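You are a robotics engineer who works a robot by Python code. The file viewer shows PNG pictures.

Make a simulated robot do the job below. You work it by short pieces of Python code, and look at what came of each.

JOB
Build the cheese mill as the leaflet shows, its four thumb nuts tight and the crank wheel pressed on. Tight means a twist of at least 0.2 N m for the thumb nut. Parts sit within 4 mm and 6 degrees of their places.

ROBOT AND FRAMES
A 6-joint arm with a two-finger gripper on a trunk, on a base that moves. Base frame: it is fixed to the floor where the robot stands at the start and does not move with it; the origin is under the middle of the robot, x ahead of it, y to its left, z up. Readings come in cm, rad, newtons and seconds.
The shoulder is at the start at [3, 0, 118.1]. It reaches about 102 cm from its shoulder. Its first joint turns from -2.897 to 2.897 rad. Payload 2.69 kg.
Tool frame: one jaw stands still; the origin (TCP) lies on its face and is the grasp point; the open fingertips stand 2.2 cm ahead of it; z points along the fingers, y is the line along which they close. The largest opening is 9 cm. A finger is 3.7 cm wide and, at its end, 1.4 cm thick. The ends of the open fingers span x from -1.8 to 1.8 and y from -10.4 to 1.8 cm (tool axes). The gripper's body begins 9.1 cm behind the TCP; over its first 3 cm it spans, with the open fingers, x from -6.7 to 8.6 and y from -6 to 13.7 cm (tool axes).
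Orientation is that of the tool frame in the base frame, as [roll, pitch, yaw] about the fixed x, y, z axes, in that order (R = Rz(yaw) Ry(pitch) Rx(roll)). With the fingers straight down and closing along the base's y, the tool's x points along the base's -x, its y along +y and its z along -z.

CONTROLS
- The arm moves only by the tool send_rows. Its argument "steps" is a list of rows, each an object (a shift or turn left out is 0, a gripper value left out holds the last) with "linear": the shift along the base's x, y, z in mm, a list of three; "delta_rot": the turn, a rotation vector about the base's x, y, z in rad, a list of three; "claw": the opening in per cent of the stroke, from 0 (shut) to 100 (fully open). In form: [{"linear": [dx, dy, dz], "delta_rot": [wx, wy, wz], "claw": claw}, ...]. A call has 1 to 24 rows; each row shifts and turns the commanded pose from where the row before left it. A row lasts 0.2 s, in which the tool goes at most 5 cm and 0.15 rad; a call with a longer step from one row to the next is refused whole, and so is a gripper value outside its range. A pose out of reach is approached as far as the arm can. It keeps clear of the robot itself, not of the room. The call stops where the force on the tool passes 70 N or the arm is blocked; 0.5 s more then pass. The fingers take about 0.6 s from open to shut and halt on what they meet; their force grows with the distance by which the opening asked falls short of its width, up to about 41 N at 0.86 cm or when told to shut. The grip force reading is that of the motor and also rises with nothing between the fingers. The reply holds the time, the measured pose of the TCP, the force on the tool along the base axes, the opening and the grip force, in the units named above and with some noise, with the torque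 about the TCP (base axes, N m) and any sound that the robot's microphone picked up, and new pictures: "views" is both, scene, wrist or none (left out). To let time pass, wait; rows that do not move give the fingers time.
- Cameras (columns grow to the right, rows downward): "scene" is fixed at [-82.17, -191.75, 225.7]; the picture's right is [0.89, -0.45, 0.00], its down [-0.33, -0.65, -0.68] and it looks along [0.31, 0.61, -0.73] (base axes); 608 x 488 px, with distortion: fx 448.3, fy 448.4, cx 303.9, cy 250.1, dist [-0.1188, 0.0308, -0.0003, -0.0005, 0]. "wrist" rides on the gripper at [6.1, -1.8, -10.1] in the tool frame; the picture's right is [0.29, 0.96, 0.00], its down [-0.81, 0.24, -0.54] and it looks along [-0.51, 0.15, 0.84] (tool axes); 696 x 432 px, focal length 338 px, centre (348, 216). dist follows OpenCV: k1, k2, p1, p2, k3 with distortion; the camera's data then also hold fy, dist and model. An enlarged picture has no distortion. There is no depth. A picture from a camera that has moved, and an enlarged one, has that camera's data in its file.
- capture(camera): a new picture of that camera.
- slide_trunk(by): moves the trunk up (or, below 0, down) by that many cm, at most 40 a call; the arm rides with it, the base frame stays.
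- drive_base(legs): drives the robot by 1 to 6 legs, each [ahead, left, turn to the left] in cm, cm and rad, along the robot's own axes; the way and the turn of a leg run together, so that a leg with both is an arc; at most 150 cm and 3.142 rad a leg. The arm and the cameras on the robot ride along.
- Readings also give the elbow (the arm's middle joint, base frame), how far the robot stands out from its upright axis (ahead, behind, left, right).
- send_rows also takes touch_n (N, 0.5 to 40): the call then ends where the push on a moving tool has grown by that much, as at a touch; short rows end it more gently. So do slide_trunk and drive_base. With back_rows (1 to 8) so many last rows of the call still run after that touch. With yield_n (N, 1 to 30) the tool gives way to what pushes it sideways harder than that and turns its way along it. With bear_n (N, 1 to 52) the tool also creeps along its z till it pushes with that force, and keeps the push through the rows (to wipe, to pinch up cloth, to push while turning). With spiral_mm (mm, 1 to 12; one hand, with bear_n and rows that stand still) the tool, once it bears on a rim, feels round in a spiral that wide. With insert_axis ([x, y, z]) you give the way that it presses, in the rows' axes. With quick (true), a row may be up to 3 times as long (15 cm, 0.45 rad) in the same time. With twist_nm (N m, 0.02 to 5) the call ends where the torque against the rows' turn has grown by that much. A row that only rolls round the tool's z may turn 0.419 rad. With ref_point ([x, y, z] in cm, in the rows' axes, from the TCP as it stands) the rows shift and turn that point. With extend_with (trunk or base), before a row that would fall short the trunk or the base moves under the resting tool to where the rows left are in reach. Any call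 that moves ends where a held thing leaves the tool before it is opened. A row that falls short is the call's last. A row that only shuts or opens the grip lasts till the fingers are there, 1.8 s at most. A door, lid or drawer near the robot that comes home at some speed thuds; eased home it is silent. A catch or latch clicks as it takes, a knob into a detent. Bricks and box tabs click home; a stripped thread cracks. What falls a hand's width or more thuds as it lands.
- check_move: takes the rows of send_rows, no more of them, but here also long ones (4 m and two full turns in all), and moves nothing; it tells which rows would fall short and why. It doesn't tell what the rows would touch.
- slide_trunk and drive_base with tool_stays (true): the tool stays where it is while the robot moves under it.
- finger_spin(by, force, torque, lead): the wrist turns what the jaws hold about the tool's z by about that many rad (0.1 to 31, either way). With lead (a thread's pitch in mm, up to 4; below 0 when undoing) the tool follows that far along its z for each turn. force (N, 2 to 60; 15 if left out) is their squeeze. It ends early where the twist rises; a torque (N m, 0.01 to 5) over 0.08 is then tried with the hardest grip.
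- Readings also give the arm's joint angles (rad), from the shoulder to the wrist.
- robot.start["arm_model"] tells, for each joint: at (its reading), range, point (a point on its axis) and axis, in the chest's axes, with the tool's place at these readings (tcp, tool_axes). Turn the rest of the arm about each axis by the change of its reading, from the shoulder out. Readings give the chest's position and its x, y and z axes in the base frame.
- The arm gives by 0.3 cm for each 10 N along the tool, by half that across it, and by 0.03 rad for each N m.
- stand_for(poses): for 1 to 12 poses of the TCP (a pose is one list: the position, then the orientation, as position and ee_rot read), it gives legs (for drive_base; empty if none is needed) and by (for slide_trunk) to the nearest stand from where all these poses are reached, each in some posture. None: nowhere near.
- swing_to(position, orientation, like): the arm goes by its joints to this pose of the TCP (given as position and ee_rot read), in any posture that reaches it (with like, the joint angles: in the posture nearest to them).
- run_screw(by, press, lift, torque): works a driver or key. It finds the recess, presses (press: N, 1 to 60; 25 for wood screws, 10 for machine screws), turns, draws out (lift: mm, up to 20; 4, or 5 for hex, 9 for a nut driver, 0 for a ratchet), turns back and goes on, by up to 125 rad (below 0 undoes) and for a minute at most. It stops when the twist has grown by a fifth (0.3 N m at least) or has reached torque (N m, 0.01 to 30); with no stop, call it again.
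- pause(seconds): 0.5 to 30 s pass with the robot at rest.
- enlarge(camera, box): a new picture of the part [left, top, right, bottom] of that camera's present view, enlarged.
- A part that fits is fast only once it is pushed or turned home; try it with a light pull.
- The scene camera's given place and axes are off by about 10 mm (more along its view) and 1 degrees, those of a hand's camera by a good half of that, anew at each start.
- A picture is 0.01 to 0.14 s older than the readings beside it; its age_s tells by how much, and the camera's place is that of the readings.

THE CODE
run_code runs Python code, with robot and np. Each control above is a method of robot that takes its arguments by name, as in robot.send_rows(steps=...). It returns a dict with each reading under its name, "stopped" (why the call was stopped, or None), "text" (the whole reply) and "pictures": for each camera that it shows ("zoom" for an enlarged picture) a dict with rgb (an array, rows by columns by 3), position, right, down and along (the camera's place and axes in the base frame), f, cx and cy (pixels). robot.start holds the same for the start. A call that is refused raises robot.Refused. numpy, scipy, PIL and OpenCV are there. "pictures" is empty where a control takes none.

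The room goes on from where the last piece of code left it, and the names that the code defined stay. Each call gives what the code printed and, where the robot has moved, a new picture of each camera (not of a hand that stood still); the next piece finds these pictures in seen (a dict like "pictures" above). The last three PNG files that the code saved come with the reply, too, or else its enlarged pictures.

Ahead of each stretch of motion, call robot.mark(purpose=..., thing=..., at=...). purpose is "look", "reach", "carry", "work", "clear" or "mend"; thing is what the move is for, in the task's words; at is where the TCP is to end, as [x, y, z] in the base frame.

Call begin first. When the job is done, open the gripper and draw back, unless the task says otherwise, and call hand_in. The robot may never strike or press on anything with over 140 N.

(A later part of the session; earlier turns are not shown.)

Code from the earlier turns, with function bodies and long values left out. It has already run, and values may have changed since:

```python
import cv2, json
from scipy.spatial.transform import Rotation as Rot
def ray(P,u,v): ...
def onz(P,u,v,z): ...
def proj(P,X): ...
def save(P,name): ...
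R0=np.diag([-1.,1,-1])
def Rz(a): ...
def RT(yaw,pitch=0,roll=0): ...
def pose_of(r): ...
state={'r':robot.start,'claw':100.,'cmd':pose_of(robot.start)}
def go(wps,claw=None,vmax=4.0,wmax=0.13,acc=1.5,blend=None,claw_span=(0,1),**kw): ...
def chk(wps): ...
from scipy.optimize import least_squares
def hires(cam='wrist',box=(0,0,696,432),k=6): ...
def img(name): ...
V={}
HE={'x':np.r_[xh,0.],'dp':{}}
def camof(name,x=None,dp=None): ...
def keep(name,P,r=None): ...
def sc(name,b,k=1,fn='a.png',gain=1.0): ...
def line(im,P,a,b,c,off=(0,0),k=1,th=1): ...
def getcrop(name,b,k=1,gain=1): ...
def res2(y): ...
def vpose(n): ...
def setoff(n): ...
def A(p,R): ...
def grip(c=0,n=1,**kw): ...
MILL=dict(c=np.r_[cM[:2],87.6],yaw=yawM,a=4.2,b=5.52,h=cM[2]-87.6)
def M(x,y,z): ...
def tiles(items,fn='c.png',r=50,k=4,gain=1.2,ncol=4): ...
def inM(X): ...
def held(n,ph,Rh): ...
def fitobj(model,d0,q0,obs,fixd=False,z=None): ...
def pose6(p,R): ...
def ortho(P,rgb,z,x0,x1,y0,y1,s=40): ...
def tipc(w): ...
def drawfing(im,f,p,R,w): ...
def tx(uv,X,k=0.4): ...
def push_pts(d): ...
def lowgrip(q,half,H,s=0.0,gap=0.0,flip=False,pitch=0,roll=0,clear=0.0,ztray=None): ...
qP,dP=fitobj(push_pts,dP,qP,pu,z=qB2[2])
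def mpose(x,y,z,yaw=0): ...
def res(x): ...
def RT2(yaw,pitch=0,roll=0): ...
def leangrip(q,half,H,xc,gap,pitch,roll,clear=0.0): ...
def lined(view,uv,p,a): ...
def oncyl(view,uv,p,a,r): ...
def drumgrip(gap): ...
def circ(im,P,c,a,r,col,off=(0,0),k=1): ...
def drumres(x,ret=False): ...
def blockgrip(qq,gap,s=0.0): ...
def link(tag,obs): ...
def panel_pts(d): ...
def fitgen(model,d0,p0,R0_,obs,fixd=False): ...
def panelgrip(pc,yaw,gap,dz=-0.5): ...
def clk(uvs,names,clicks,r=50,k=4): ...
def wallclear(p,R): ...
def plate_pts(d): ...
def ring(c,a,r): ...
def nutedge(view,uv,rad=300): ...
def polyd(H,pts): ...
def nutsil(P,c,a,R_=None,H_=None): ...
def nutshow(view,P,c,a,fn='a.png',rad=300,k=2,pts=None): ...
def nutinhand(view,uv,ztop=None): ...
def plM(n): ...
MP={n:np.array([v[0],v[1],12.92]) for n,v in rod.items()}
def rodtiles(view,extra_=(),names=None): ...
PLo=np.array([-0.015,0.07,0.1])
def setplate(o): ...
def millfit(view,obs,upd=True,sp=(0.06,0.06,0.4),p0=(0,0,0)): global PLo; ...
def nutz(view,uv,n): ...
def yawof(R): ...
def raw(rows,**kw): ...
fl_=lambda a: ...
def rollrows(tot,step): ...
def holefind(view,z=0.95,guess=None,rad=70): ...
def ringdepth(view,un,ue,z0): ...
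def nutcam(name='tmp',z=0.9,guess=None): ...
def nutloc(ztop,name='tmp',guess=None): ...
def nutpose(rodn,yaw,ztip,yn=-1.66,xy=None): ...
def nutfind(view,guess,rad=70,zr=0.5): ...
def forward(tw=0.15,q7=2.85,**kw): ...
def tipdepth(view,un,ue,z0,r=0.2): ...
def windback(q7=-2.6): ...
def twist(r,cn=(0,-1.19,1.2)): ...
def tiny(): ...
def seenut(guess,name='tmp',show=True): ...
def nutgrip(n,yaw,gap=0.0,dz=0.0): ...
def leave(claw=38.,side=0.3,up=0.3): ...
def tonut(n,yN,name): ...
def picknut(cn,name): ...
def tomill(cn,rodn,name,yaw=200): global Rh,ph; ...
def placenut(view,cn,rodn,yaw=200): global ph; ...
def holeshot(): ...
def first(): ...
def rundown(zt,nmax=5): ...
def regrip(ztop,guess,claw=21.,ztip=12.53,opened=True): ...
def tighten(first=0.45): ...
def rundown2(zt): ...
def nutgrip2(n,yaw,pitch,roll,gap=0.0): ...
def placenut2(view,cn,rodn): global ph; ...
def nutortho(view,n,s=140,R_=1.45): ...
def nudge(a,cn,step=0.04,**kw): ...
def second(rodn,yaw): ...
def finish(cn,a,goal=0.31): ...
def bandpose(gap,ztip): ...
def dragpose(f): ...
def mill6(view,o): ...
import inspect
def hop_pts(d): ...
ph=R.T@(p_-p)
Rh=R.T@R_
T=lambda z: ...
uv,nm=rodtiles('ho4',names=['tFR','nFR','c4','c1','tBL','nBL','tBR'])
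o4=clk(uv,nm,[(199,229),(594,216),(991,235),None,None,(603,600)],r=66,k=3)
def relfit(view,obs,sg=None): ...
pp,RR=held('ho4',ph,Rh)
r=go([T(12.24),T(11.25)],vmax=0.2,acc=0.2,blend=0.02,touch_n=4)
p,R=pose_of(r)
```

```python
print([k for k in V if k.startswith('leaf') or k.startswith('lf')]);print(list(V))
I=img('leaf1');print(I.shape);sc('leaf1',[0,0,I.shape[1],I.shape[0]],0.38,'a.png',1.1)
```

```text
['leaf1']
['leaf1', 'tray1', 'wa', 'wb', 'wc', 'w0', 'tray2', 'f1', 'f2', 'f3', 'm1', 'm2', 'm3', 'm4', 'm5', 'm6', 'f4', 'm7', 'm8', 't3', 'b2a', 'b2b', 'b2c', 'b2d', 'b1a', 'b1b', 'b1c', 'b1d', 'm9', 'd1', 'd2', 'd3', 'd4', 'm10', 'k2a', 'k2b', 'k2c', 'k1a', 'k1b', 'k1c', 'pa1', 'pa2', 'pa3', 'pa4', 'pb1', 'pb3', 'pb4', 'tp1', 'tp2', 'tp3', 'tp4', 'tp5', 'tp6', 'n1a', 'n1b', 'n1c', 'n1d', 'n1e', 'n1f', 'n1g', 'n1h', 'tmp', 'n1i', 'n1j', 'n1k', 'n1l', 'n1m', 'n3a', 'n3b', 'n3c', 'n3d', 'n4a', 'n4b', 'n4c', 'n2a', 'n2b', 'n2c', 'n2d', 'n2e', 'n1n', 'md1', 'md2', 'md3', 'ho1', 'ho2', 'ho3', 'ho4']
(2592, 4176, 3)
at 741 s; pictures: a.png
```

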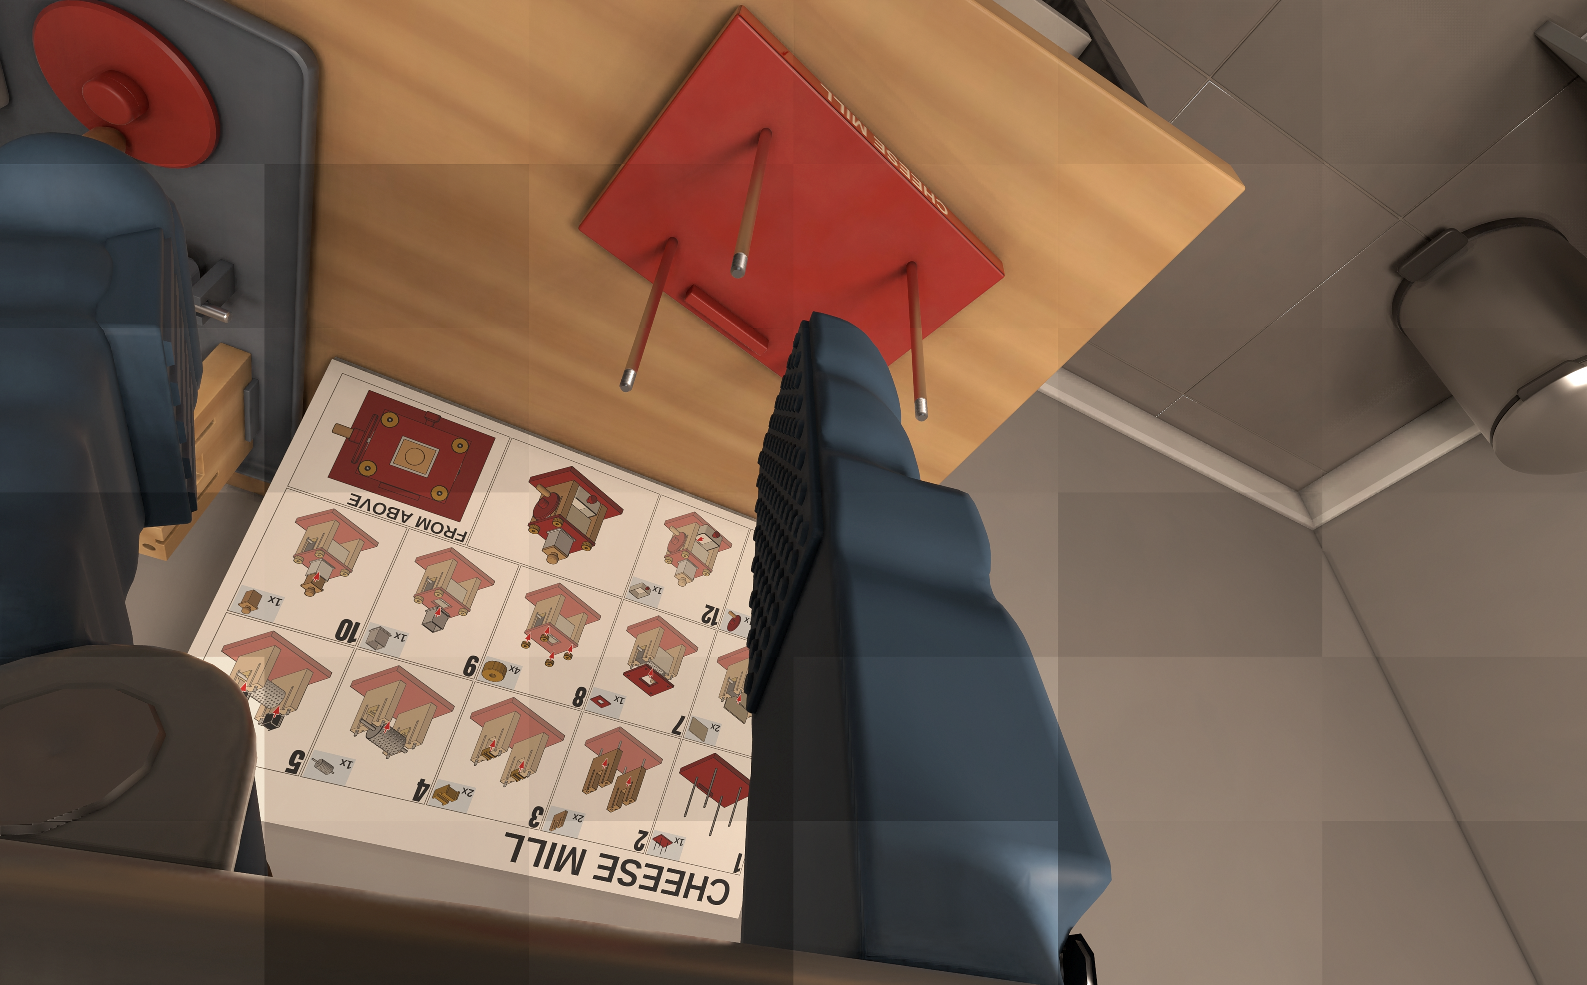

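```python
I=np.array(img('leaf1'))
# leaflet plane homography from the panel grid
src=np.float32([[341,372],[659,495],[623,600],[288,488]])/0.38   # bottom right, bottom at 12|final, top at the same, top right
dst=np.float32([[1500,700],[300,700],[300,50],[1500,50]])
Hm=cv2.getPerspectiveTransform(src,np.float32([[2000,1500],[800,1500],[800,850],[2000,850]]))
W_=cv2.warpPerspective(I,Hm,(2100,1600),flags=cv2.INTER_CUBIC)
save(W_[200:1550,300:2050],'a.png')
```

```text
at 741 s; pictures: a.png
```

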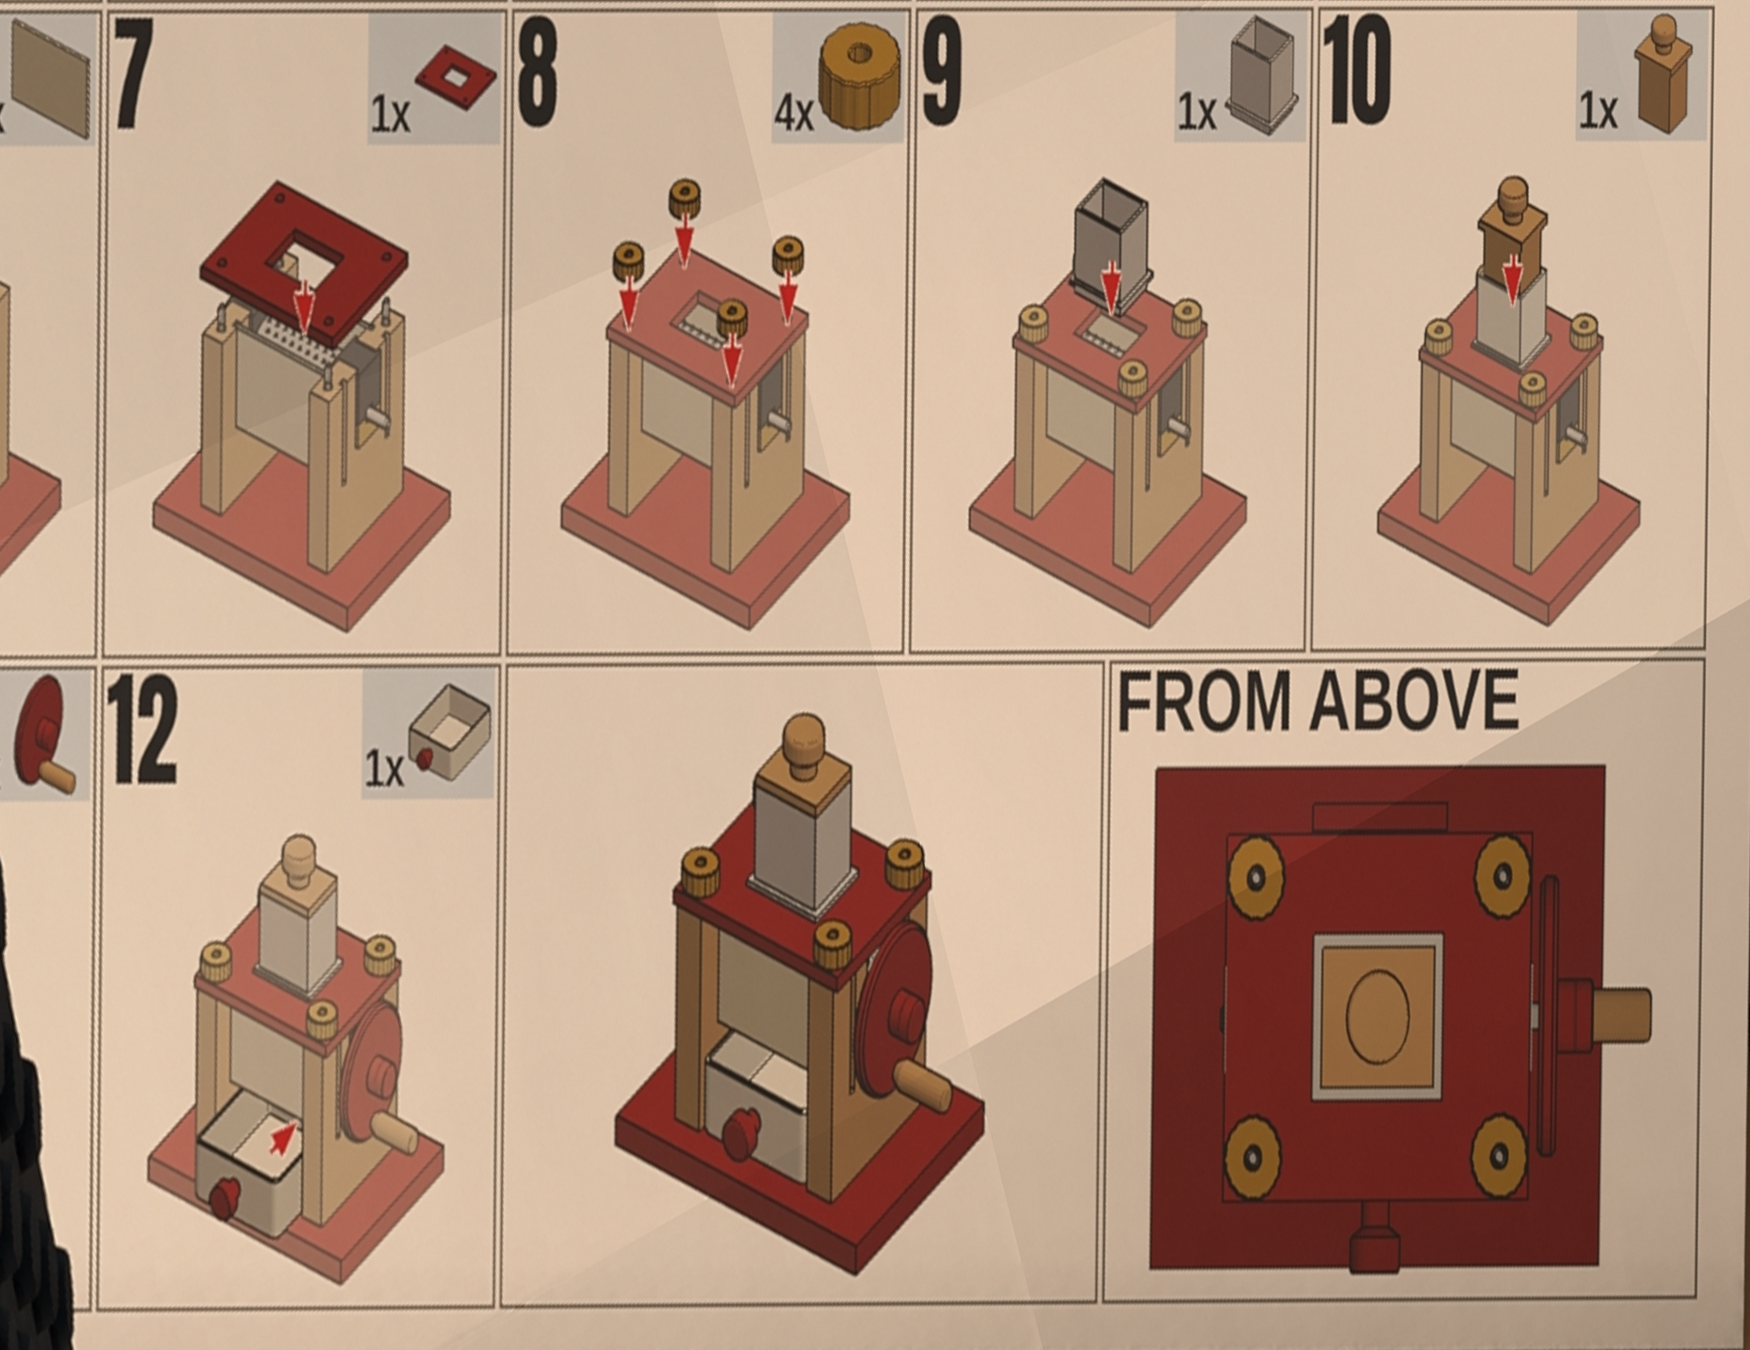

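```python
print(qP,dP)
robot.mark(purpose='clear',thing='hopper',at=fl_(pose_of(state['r'])[0]+[0,0,7]))
leave(claw=57.,side=0.25,up=0.3)
p0,R0_=state['cmd']
yP=qP[3];pk=np.array([qP[0],qP[1],86.25+8.2]);phov=pk+Rz(yP)@[0,1.6,0]+[0,0,3.4]
wps=[(p0+[0,0,8.0],R0_),(np.array([74,-25,109.]),RT(45)),(phov+[0,0,5],RT(yP)),(phov,RT(yP))]
robot.mark(purpose='reach',thing='pusher',at=fl_(phov-[0,0,3.2]))
r=go(wps,claw=44,claw_span=(0.4,0.8),vmax=4.5,acc=1.5,blend=2.5)
assert not r['stopped']
keep('pu1',hires())
I=img('pu1');sc('pu1',[0,0,I.shape[1],I.shape[0]],0.38,'a.png',1.2)
```

```text
[ 84.271 -60.086  86.191  13.456] [3.298 3.859 4.177 5.093 5.951 8.22 ]
t 743.3 pos [60.32, 9.05, 103.2] rot [3.136, 0.004, -1.617] F [0.5, 0.1, -0.1] T [-0.01, 0.02, 0.01] w 5.07 ff 0.1 STOP: None
t 748.9 pos [84.08, -58.29, 97.93] rot [-3.135, 0.001, -2.915] F [0.1, -0.4, 0.2] T [0.01, -0.01, 0.0] w 4.01 ff 0.2 STOP: None
at 749 s; pictures: scene, wrist, a.png
```

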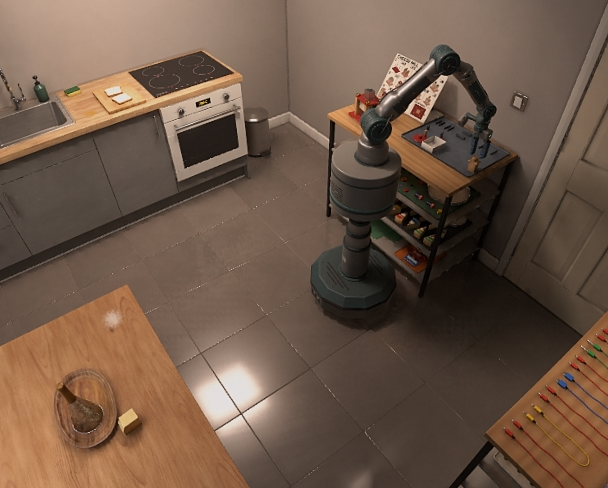

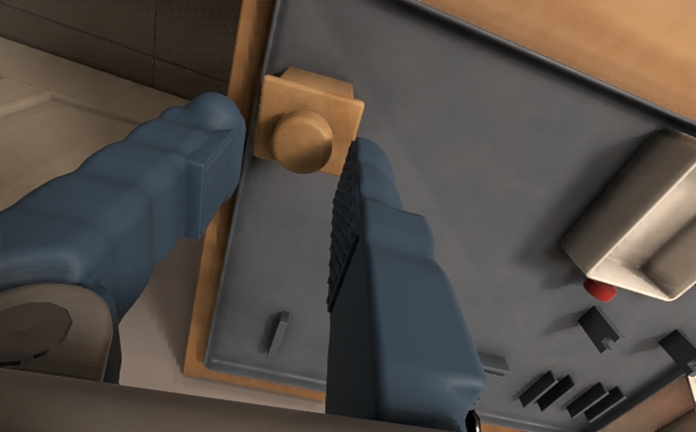

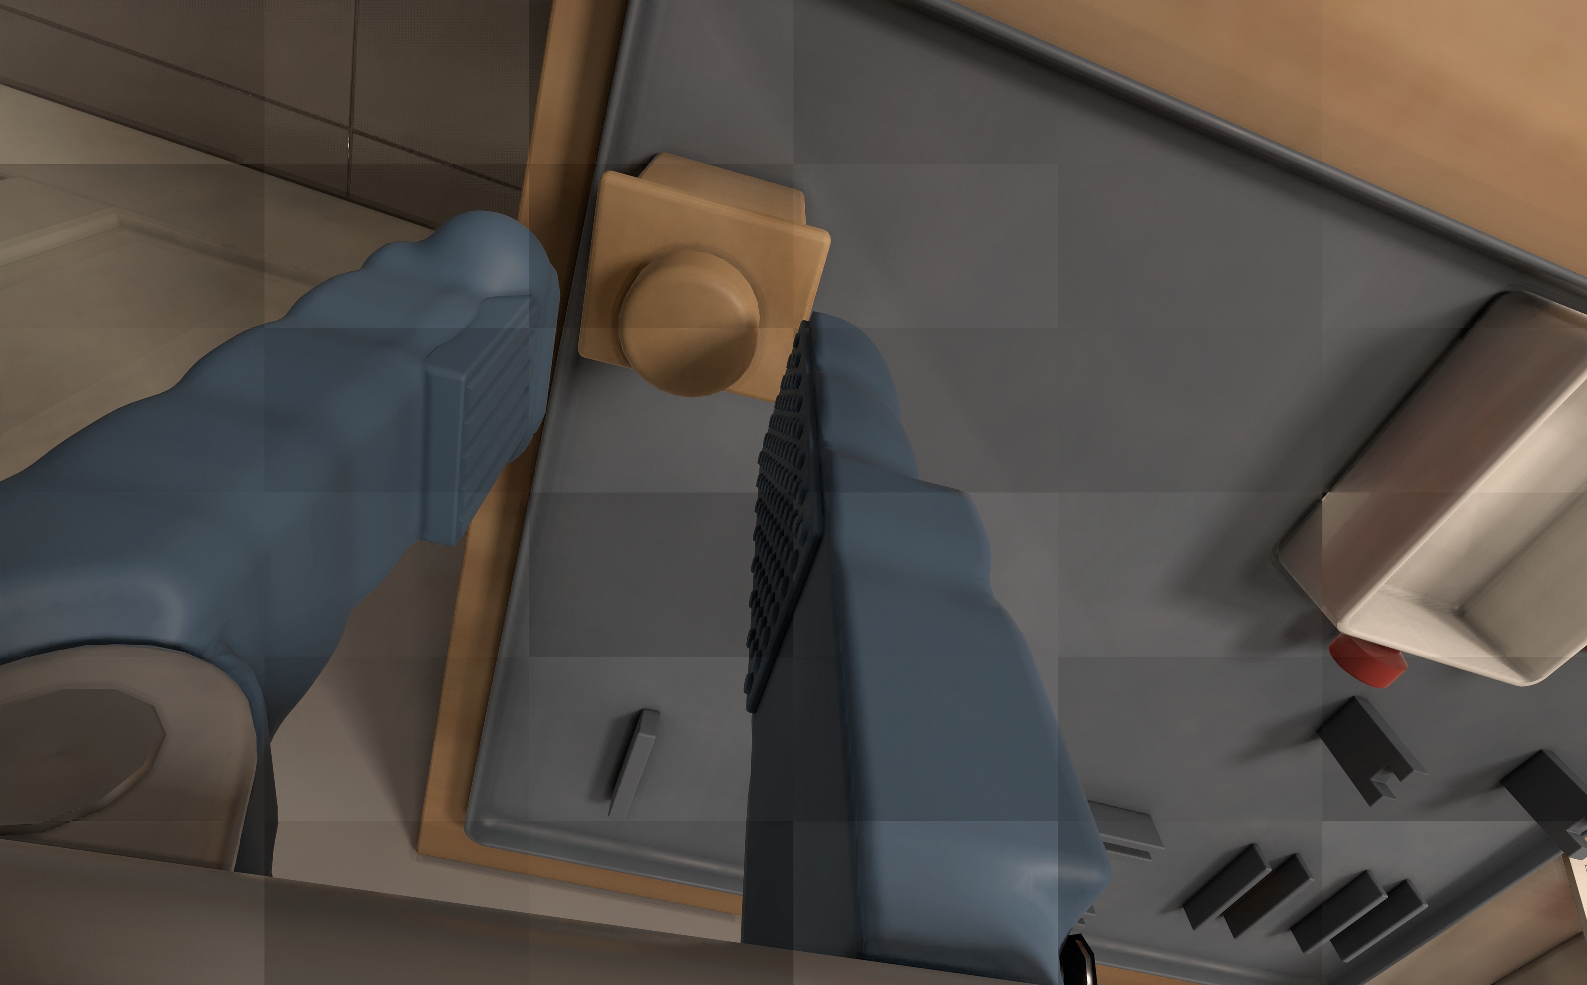

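```python
m=push_pts(dP);nm=['fl0','fr0','cfl','cfr','cbr','kn']
uv=[proj(camof('pu1'),qP[:3]+Rz(qP[3])@m[k])[0] for k in nm]
tiles([('pu1',u) for u in uv],r=66,k=3,gain=1.3,ncol=3)
cand=[]
for n in V:
    try:
        P=camof(n);c=qP[:3]+[0,0,6];u=proj(P,c)[0];sh=img(n).shape;d=c-P['position']
        if d@P['along']>0 and 100<u[0]<sh[1]-100 and 100<u[1]<sh[0]-100: cand.append((n,u.round(),round(np.linalg.norm(d),1),round(np.degrees(np.arcsin(-d[2]/np.linalg.norm(d))))))
    except Exception as e: pass
for c in cand: print(c)
z=robot.enlarge(camera='scene',box=[335,75,400,130]);save(z['pictures']['zoom']['rgb'],'b.png')
```

```text
('wa', array([189., 165.]), np.float64(70.0), 34)
('t3', array([2866., 1562.]), np.float64(34.8), 45)
('b2a', array([1618., 1330.]), np.float64(20.2), 52)
('pu1', array([1853.,  788.]), np.float64(17.9), 70)
at 749 s; pictures: c.png, b.png
```

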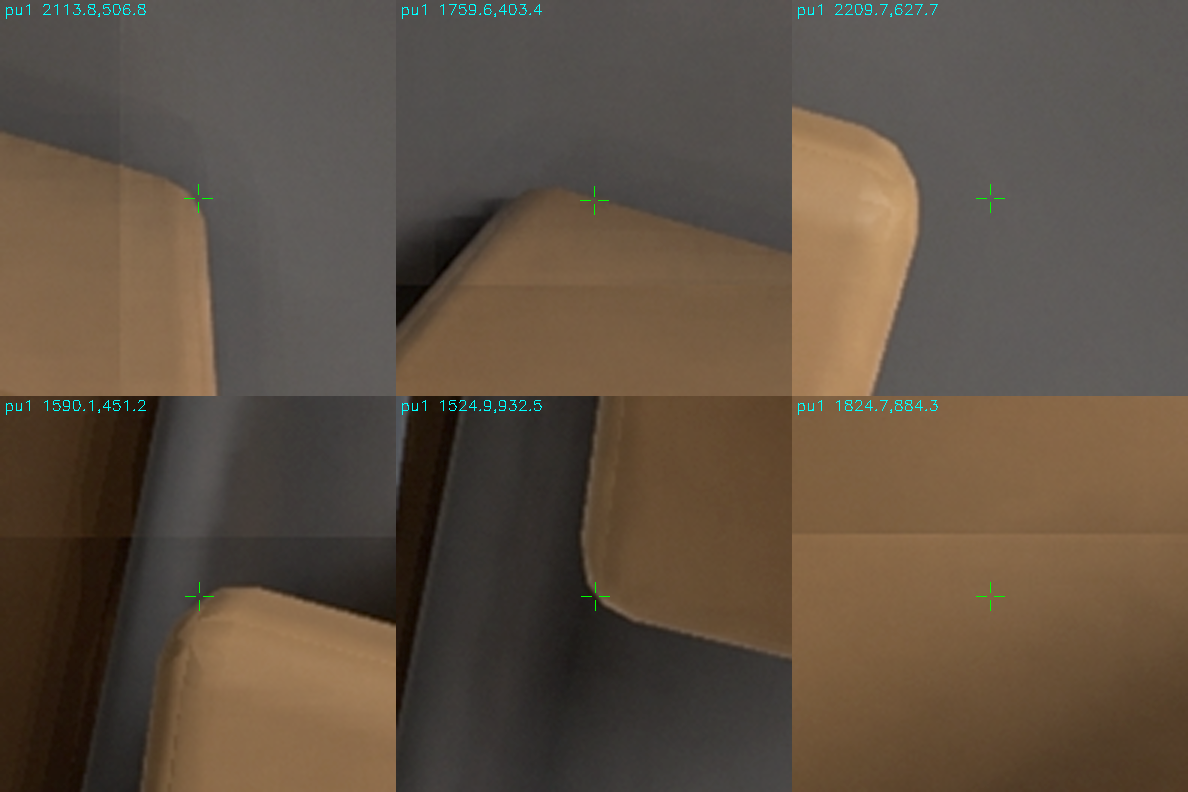

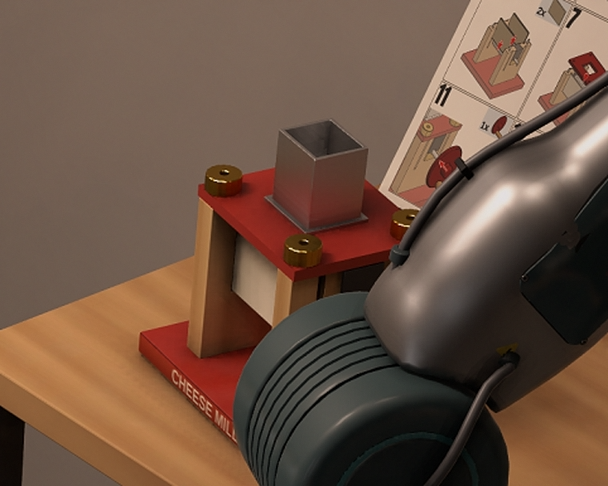

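```python
oP=clk(uv,nm,[(203,188),(535,183),(928,170),(166,605),(576,608),None],r=66,k=3)
P=camof('pu1')
for z in (92.1,92.2,92.3):
    X={k:onz(P,*oP[k],z) for k in ('cfl','cfr','cbr')}
    print(z,(X['cfl']+X['cbr'])/2,np.linalg.norm(X['cfl']-X['cfr']),np.linalg.norm(X['cbr']-X['cfr']),np.degrees(np.arctan2(*(X['cfl']-X['cfr'])[1::-1]))-90,np.degrees(np.arctan2(*(X['cbr']-X['cfr'])[1::-1])))
a,b=onz(P,*oP['fl0'],86.25),onz(P,*oP['fr0'],86.25);print((a+b)/2,np.linalg.norm(a-b),np.degrees(np.arctan2(*(a-b)[1::-1]))-90)
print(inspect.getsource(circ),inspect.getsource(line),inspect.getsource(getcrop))
ims=[]
for n,u,r_ in (('t3',(2866,1540),260),('b2a',(1618,1330),420),('pu1',(1853,788),400)):
    im=np.array(img(n)[u[1]-r_:u[1]+r_,u[0]-r_:u[0]+r_]);ims.append(cv2.resize(im,(620,620),interpolation=cv2.INTER_CUBIC))
save((255*(np.hstack(ims)/255.)**(1/1.3)).astype(np.uint8),'a.png')
```

```text
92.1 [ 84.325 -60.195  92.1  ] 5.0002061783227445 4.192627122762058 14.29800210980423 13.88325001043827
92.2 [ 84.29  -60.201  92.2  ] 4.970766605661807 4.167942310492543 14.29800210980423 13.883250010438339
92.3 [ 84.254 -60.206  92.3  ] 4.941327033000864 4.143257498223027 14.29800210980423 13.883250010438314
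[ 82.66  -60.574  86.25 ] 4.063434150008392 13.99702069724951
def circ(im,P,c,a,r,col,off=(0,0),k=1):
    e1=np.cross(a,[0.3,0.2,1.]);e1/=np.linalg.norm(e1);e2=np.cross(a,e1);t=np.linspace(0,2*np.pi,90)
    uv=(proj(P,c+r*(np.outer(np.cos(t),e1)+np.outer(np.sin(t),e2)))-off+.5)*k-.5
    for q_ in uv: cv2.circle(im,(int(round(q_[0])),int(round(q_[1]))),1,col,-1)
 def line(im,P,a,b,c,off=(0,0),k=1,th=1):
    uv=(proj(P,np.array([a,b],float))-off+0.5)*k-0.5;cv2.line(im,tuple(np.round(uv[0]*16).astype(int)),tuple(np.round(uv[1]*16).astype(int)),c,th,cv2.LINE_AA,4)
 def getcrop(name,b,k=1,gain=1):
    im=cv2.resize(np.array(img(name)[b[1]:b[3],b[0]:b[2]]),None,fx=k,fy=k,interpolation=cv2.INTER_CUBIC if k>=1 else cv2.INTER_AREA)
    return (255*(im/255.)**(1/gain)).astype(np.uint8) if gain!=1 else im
at 749 s; pictures: a.png
```

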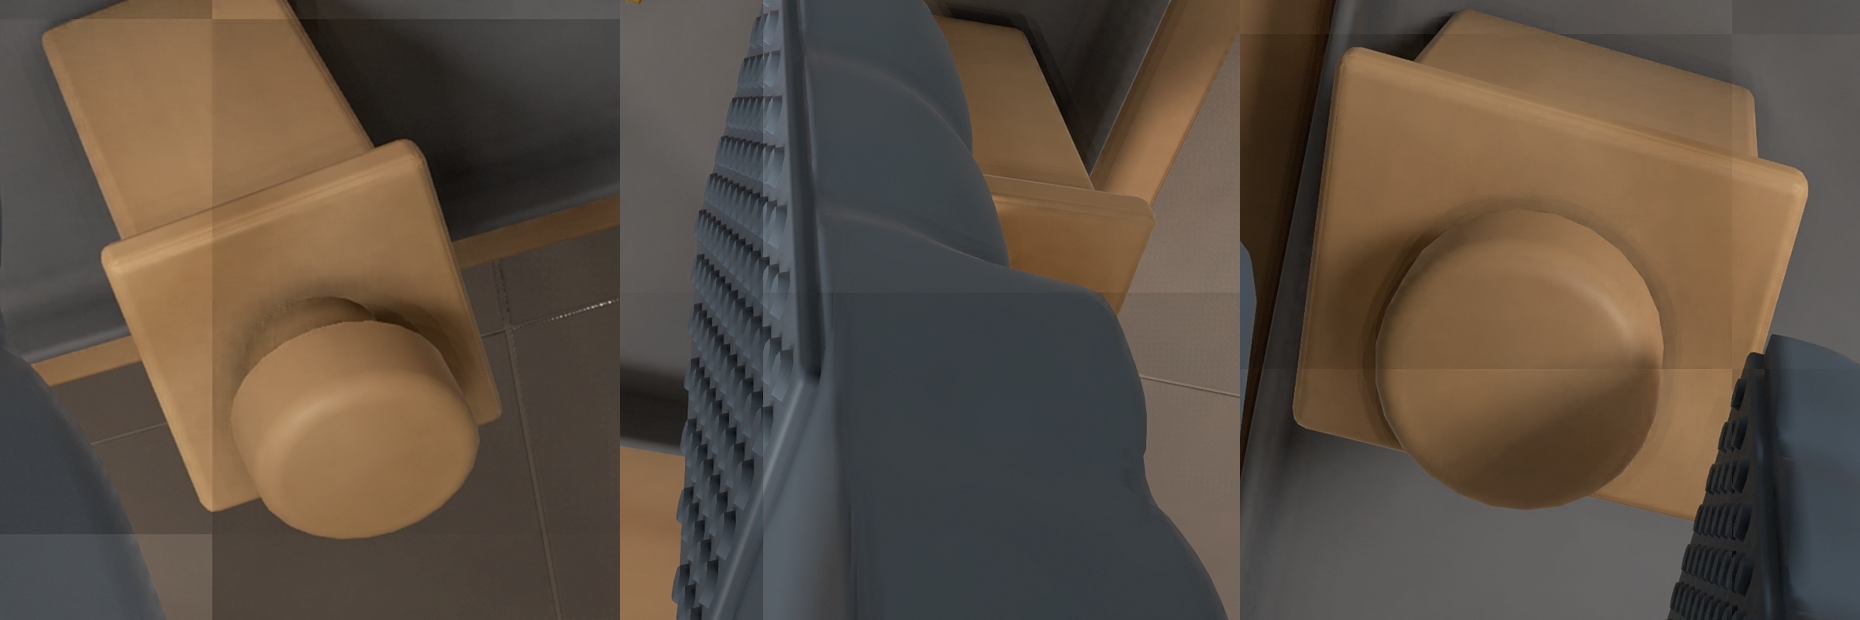

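```python
qP=np.array([84.29,-60.2,86.25,14.1]);dP=np.array([3.27,4.06,4.17,4.97,5.95,8.22])
ims=[]
for n,u,r_,cc in (('t3',(2866,1540),260,np.array([84.271,-60.086,86.191])),('pu1',(1853,788),400,qP[:3])):
    k=900/(2*r_);b=[u[0]-r_,u[1]-r_,u[0]+r_,u[1]+r_];im=getcrop(n,b,k,1.3)
    for h,rr,col in ((5.95,0.9,(255,255,255)),(7.0,1.4,(0,255,0)),(8.0,1.4,(0,255,255)),(8.3,1.1,(255,0,255))):
        circ(im,camof(n),cc+[0,0,h],np.array([0,0,1.]),rr,col,b[:2],k)
    ims.append(im[:900,:900])
save(np.hstack(ims),'a.png')
```

```text
at 749 s; pictures: a.png
```

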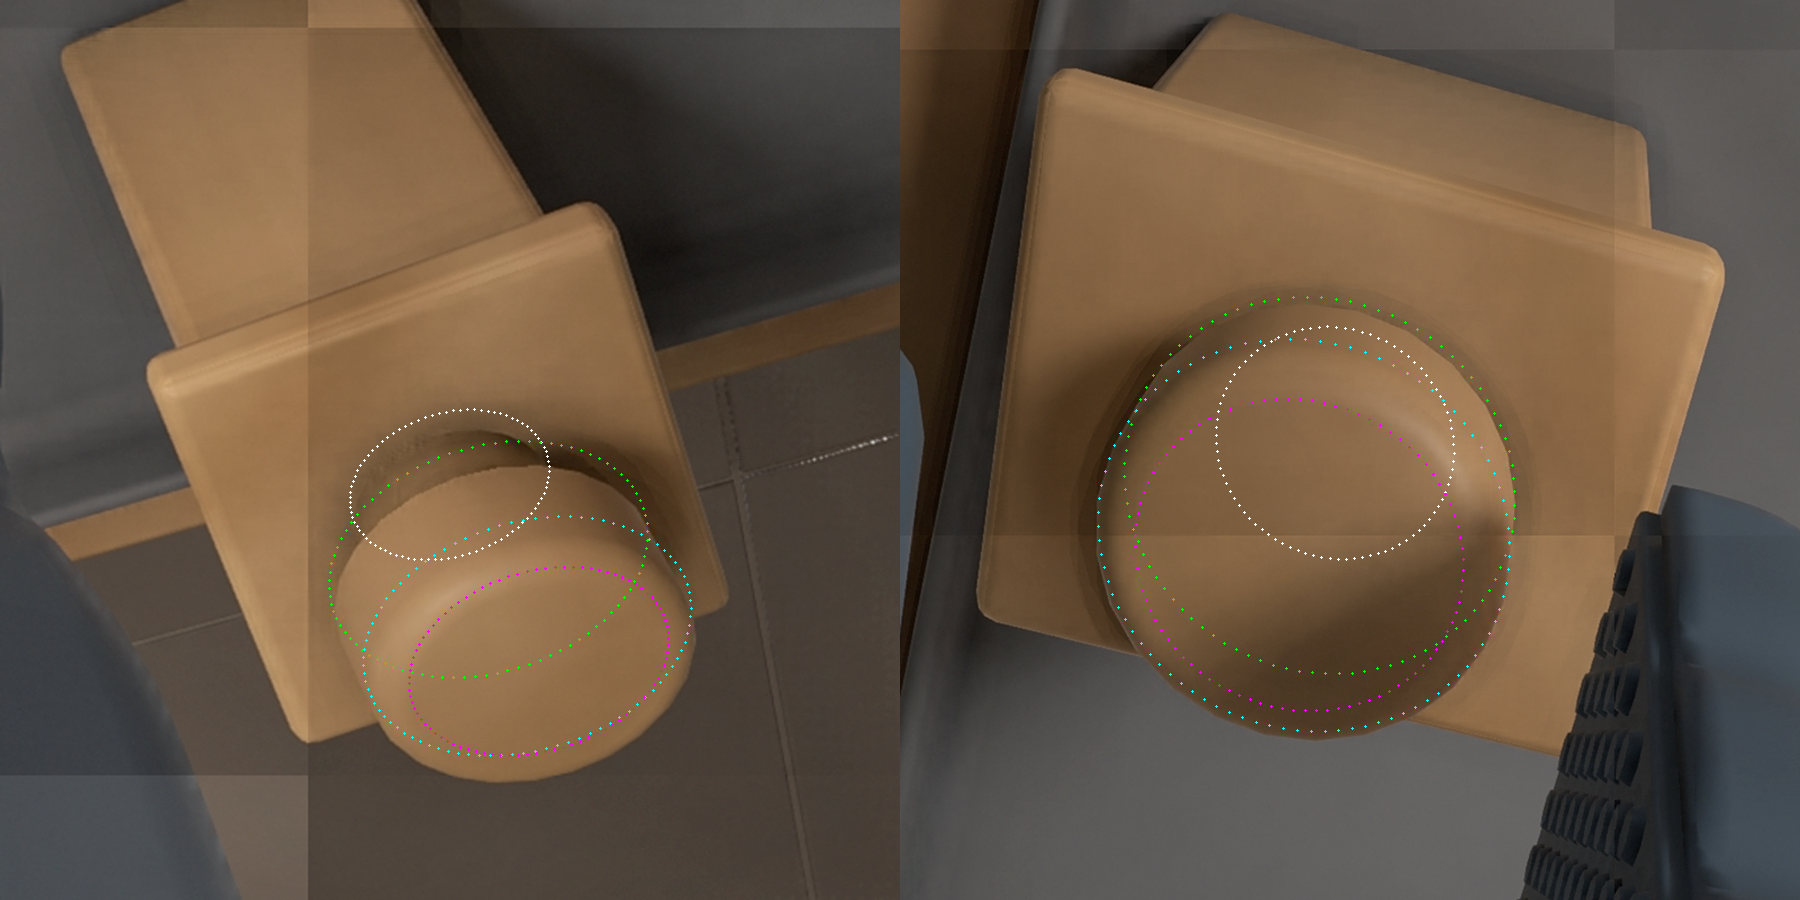

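```python
setoff('pu1');yP=14.1
pg=qP[:3]+Rz(yP)@[0,1.4+0.08,8.62]
r=go([A(pg+[0,0,2.2],RT(yP)),A(pg,RT(yP))],vmax=1.2,acc=0.8,blend=0.5,touch_n=4)
assert not r['stopped'];print(pg)
r=grip(0)
keep('pu2',hires());I=img('pu2');sc('pu2',[1000,200,2600,1500],0.8,'a.png',1.3)
```

```text
cmd-actual [-0.155 -0.215  0.01 ] [0.007 0.002 0.008]
t 750.5 pos [83.79, -58.97, 94.8] rot [3.141, 0.001, -2.894] F [0.7, 0.3, 0.3] T [0.0, -0.02, -0.04] w 4.01 ff 0.1 STOP: None
[ 83.929 -58.765  94.87 ]
t 751.5 pos [83.8, -58.76, 94.89] rot [3.14, 0.001, -2.894] F [0.4, 1.0, 0.5] T [0.06, 0.04, 0.02] w 2.6 ff 40.9 STOP: None
at 752 s; pictures: scene, wrist, a.png
```

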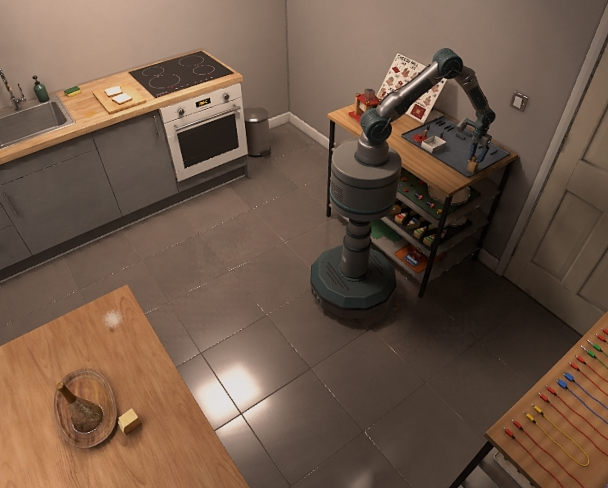

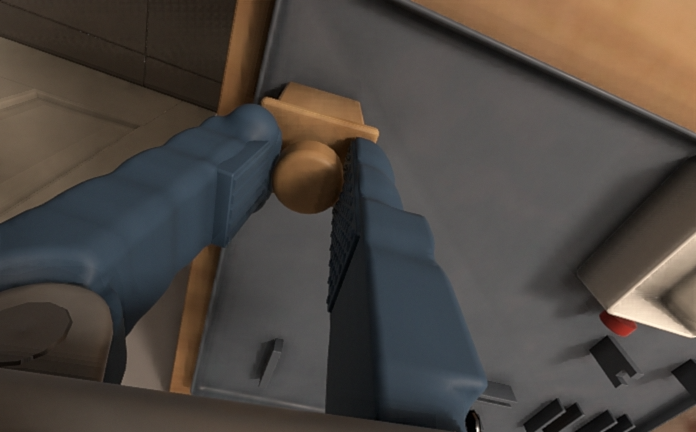

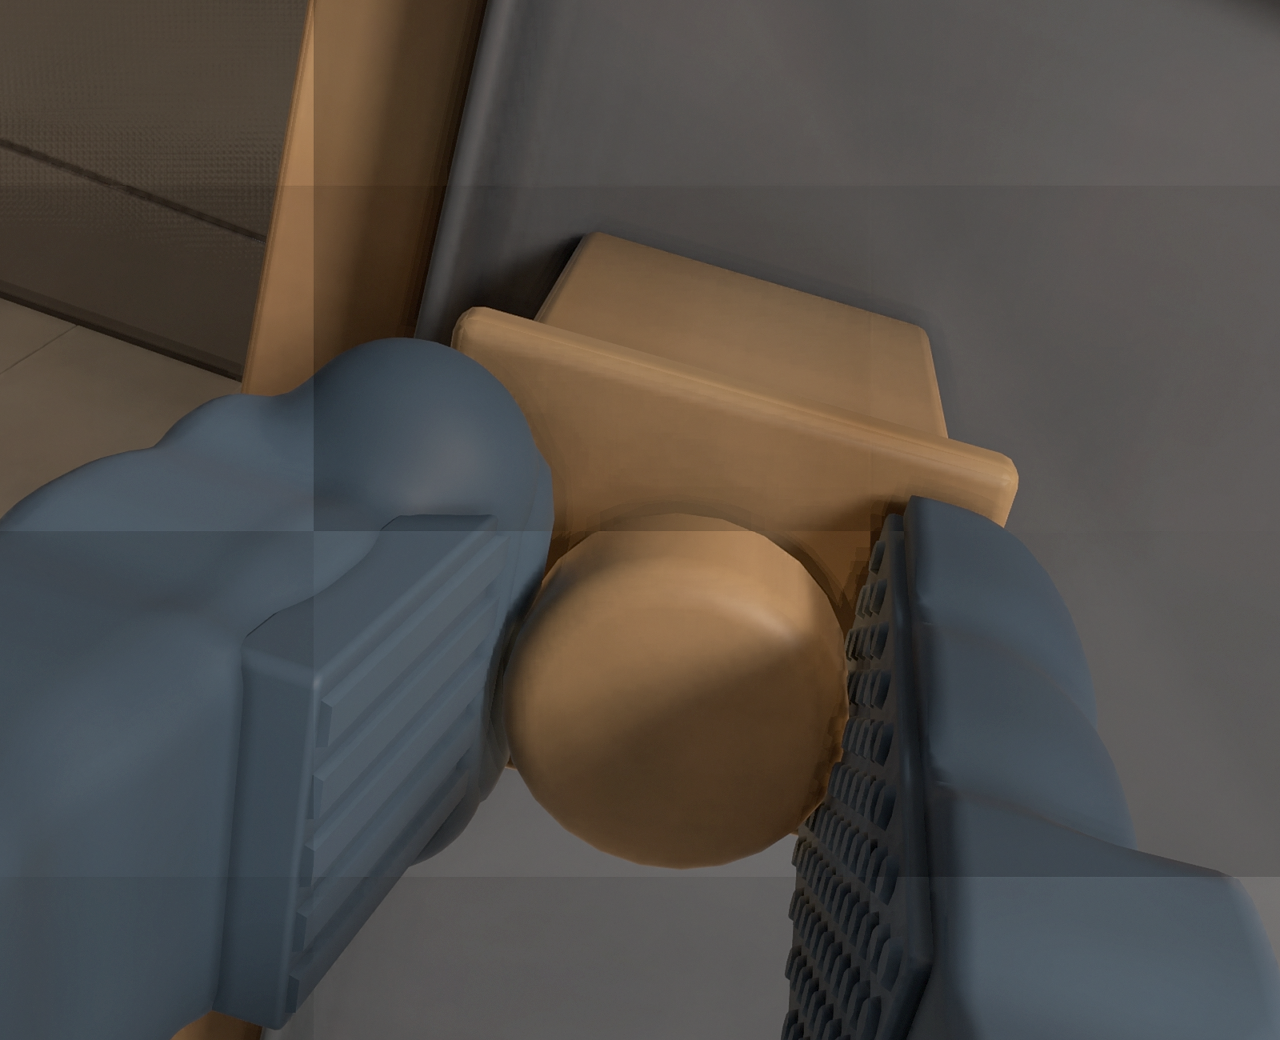

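```python
oP2={k:np.array([1000,200])+np.array(u)/0.8 for k,u in dict(fr0=(590,231),fl0=(927,329),cfr=(455,328),cfl=(1022,478)).items()}
q_,_=fitobj(push_pts,dP,qP,[('pu2',oP2)],fixd=True,z=86.25)
p,R=vpose('pu2');ph=R.T@(q_[:3]-p);Rh=R.T@Rz(q_[3]);print('in hand',ph,np.degrees(Rot.from_matrix(Rh@R0).as_rotvec()))
state['off']=(np.zeros(3),np.eye(3))
HT=11.55+5.9
ph1=mpose(PLo[0],PLo[1],HT+1.2,PLo[2]);print(ph1[0],yawof(ph1[1]))
p0=state['cmd'][0]
wps=[(p0+[0,0,10],state['cmd'][1]),(np.array([73,-24,116.]),RT(6)),(ph1[0]+[0,0,2],ph1[1]),ph1]
chk(wps)
assert abs(state['r']['grip_width']-2.6)<0.1
robot.mark(purpose='carry',thing='pusher',at=fl_(mpose(0,0,HT-5.5,0)[0]))
r=go(wps,vmax=4.2,acc=1.3,blend=4)
assert not r['stopped']
keep('pu3',hires())
I=img('pu3');sc('pu3',[600,0,3200,1700],0.6,'a.png',1.2)
```

```text
res 4.511116887745629 14.918017808544784 [ 84.244 -60.038  86.258  14.917]
in hand [-0.082 -1.284  8.564] [ 0.03   0.034 -0.718]
[ 62.717  10.588 114.913] -3.7517298085493875
every row is in reach
t 757.5 pos [62.82, 10.82, 114.88] rot [-3.137, 0.003, 3.07] F [-0.4, -0.6, -0.8] T [0.01, -0.02, -0.01] w 2.6 ff 41.2 STOP: None
at 757 s; pictures: scene, wrist, a.png
```

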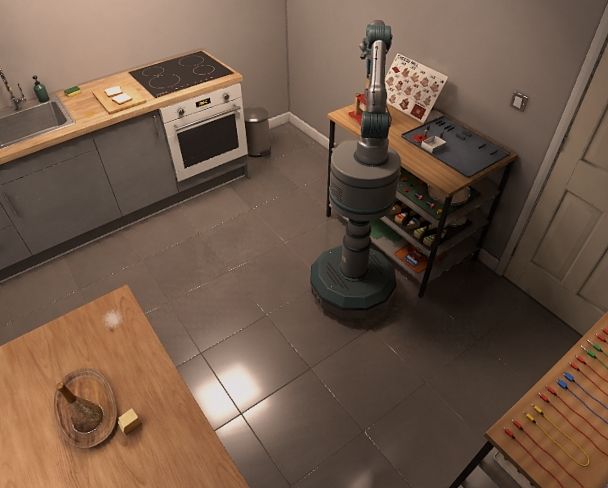

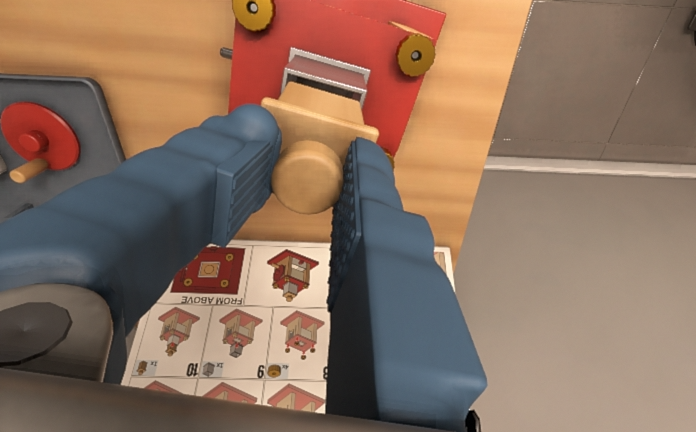

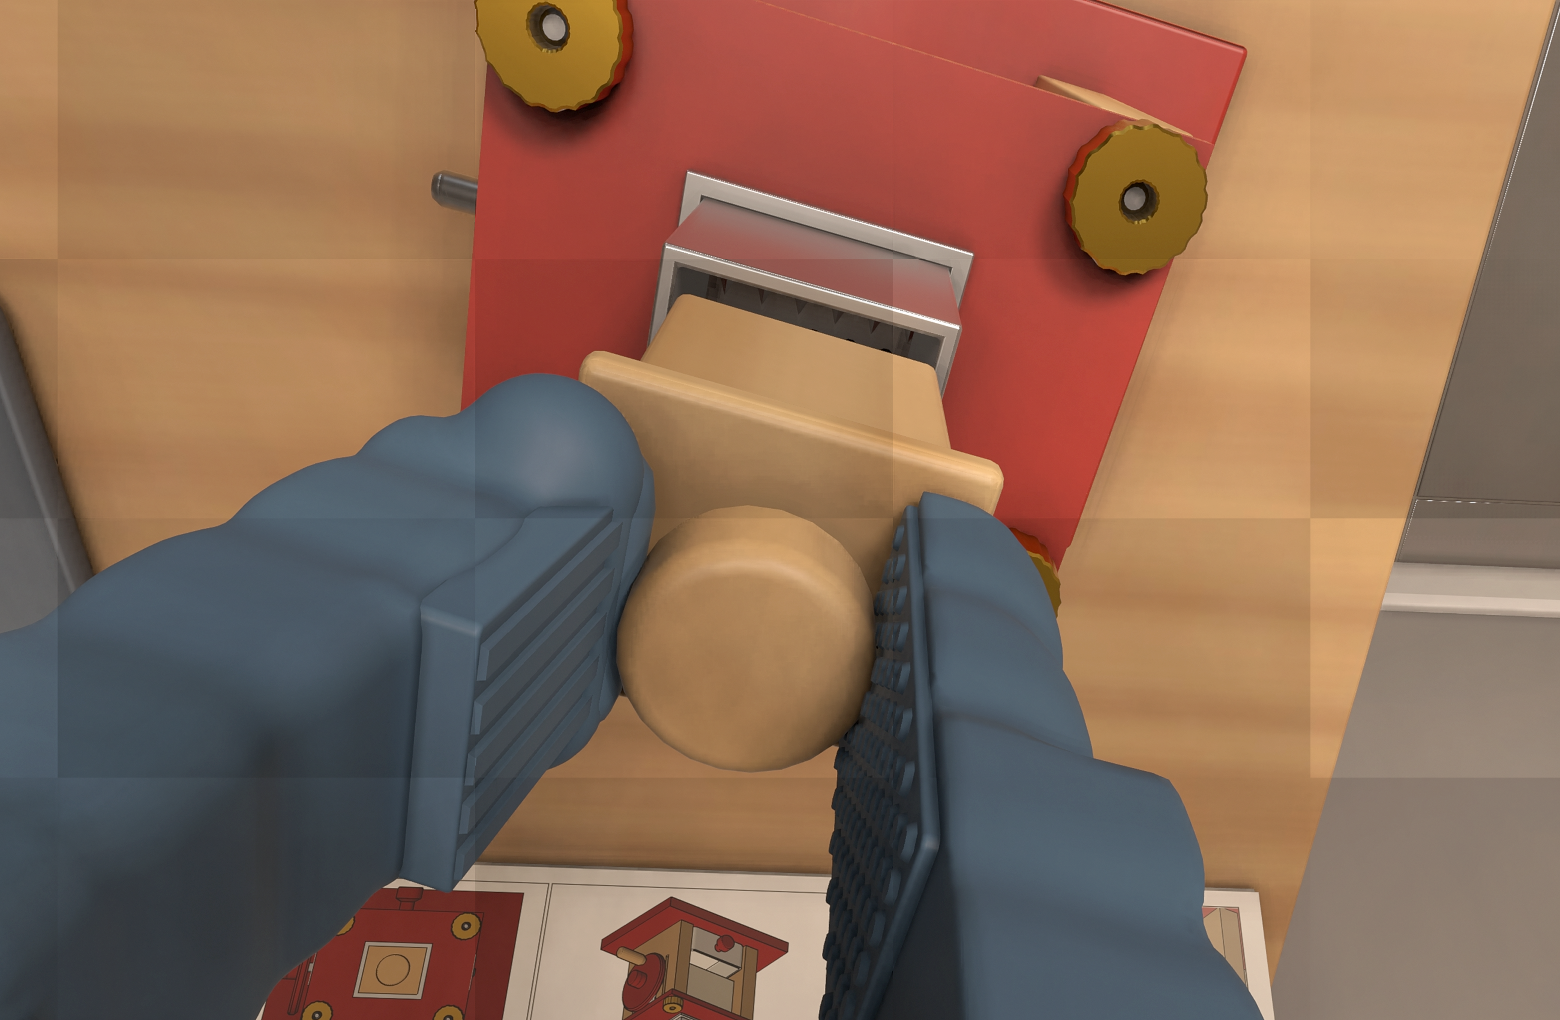

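```python
pts=dict(tFR=(553,27),tFL=(1134,199),hFR=(666,244),hFL=(962,326),fFR=(688,171),fFL=(973,254),c2=(1214,145),base=(1247,48),fr0=(682,293),fl0=(934,367),cfr=(582,365),cfl=(1005,478))
nm=list(pts);uv=[np.array([600,0])+np.array(pts[k])/0.6 for k in nm]
tiles([('pu3',u) for u in uv],r=50,k=4,gain=1.2)
```

```text
at 757 s; pictures: c.png
```

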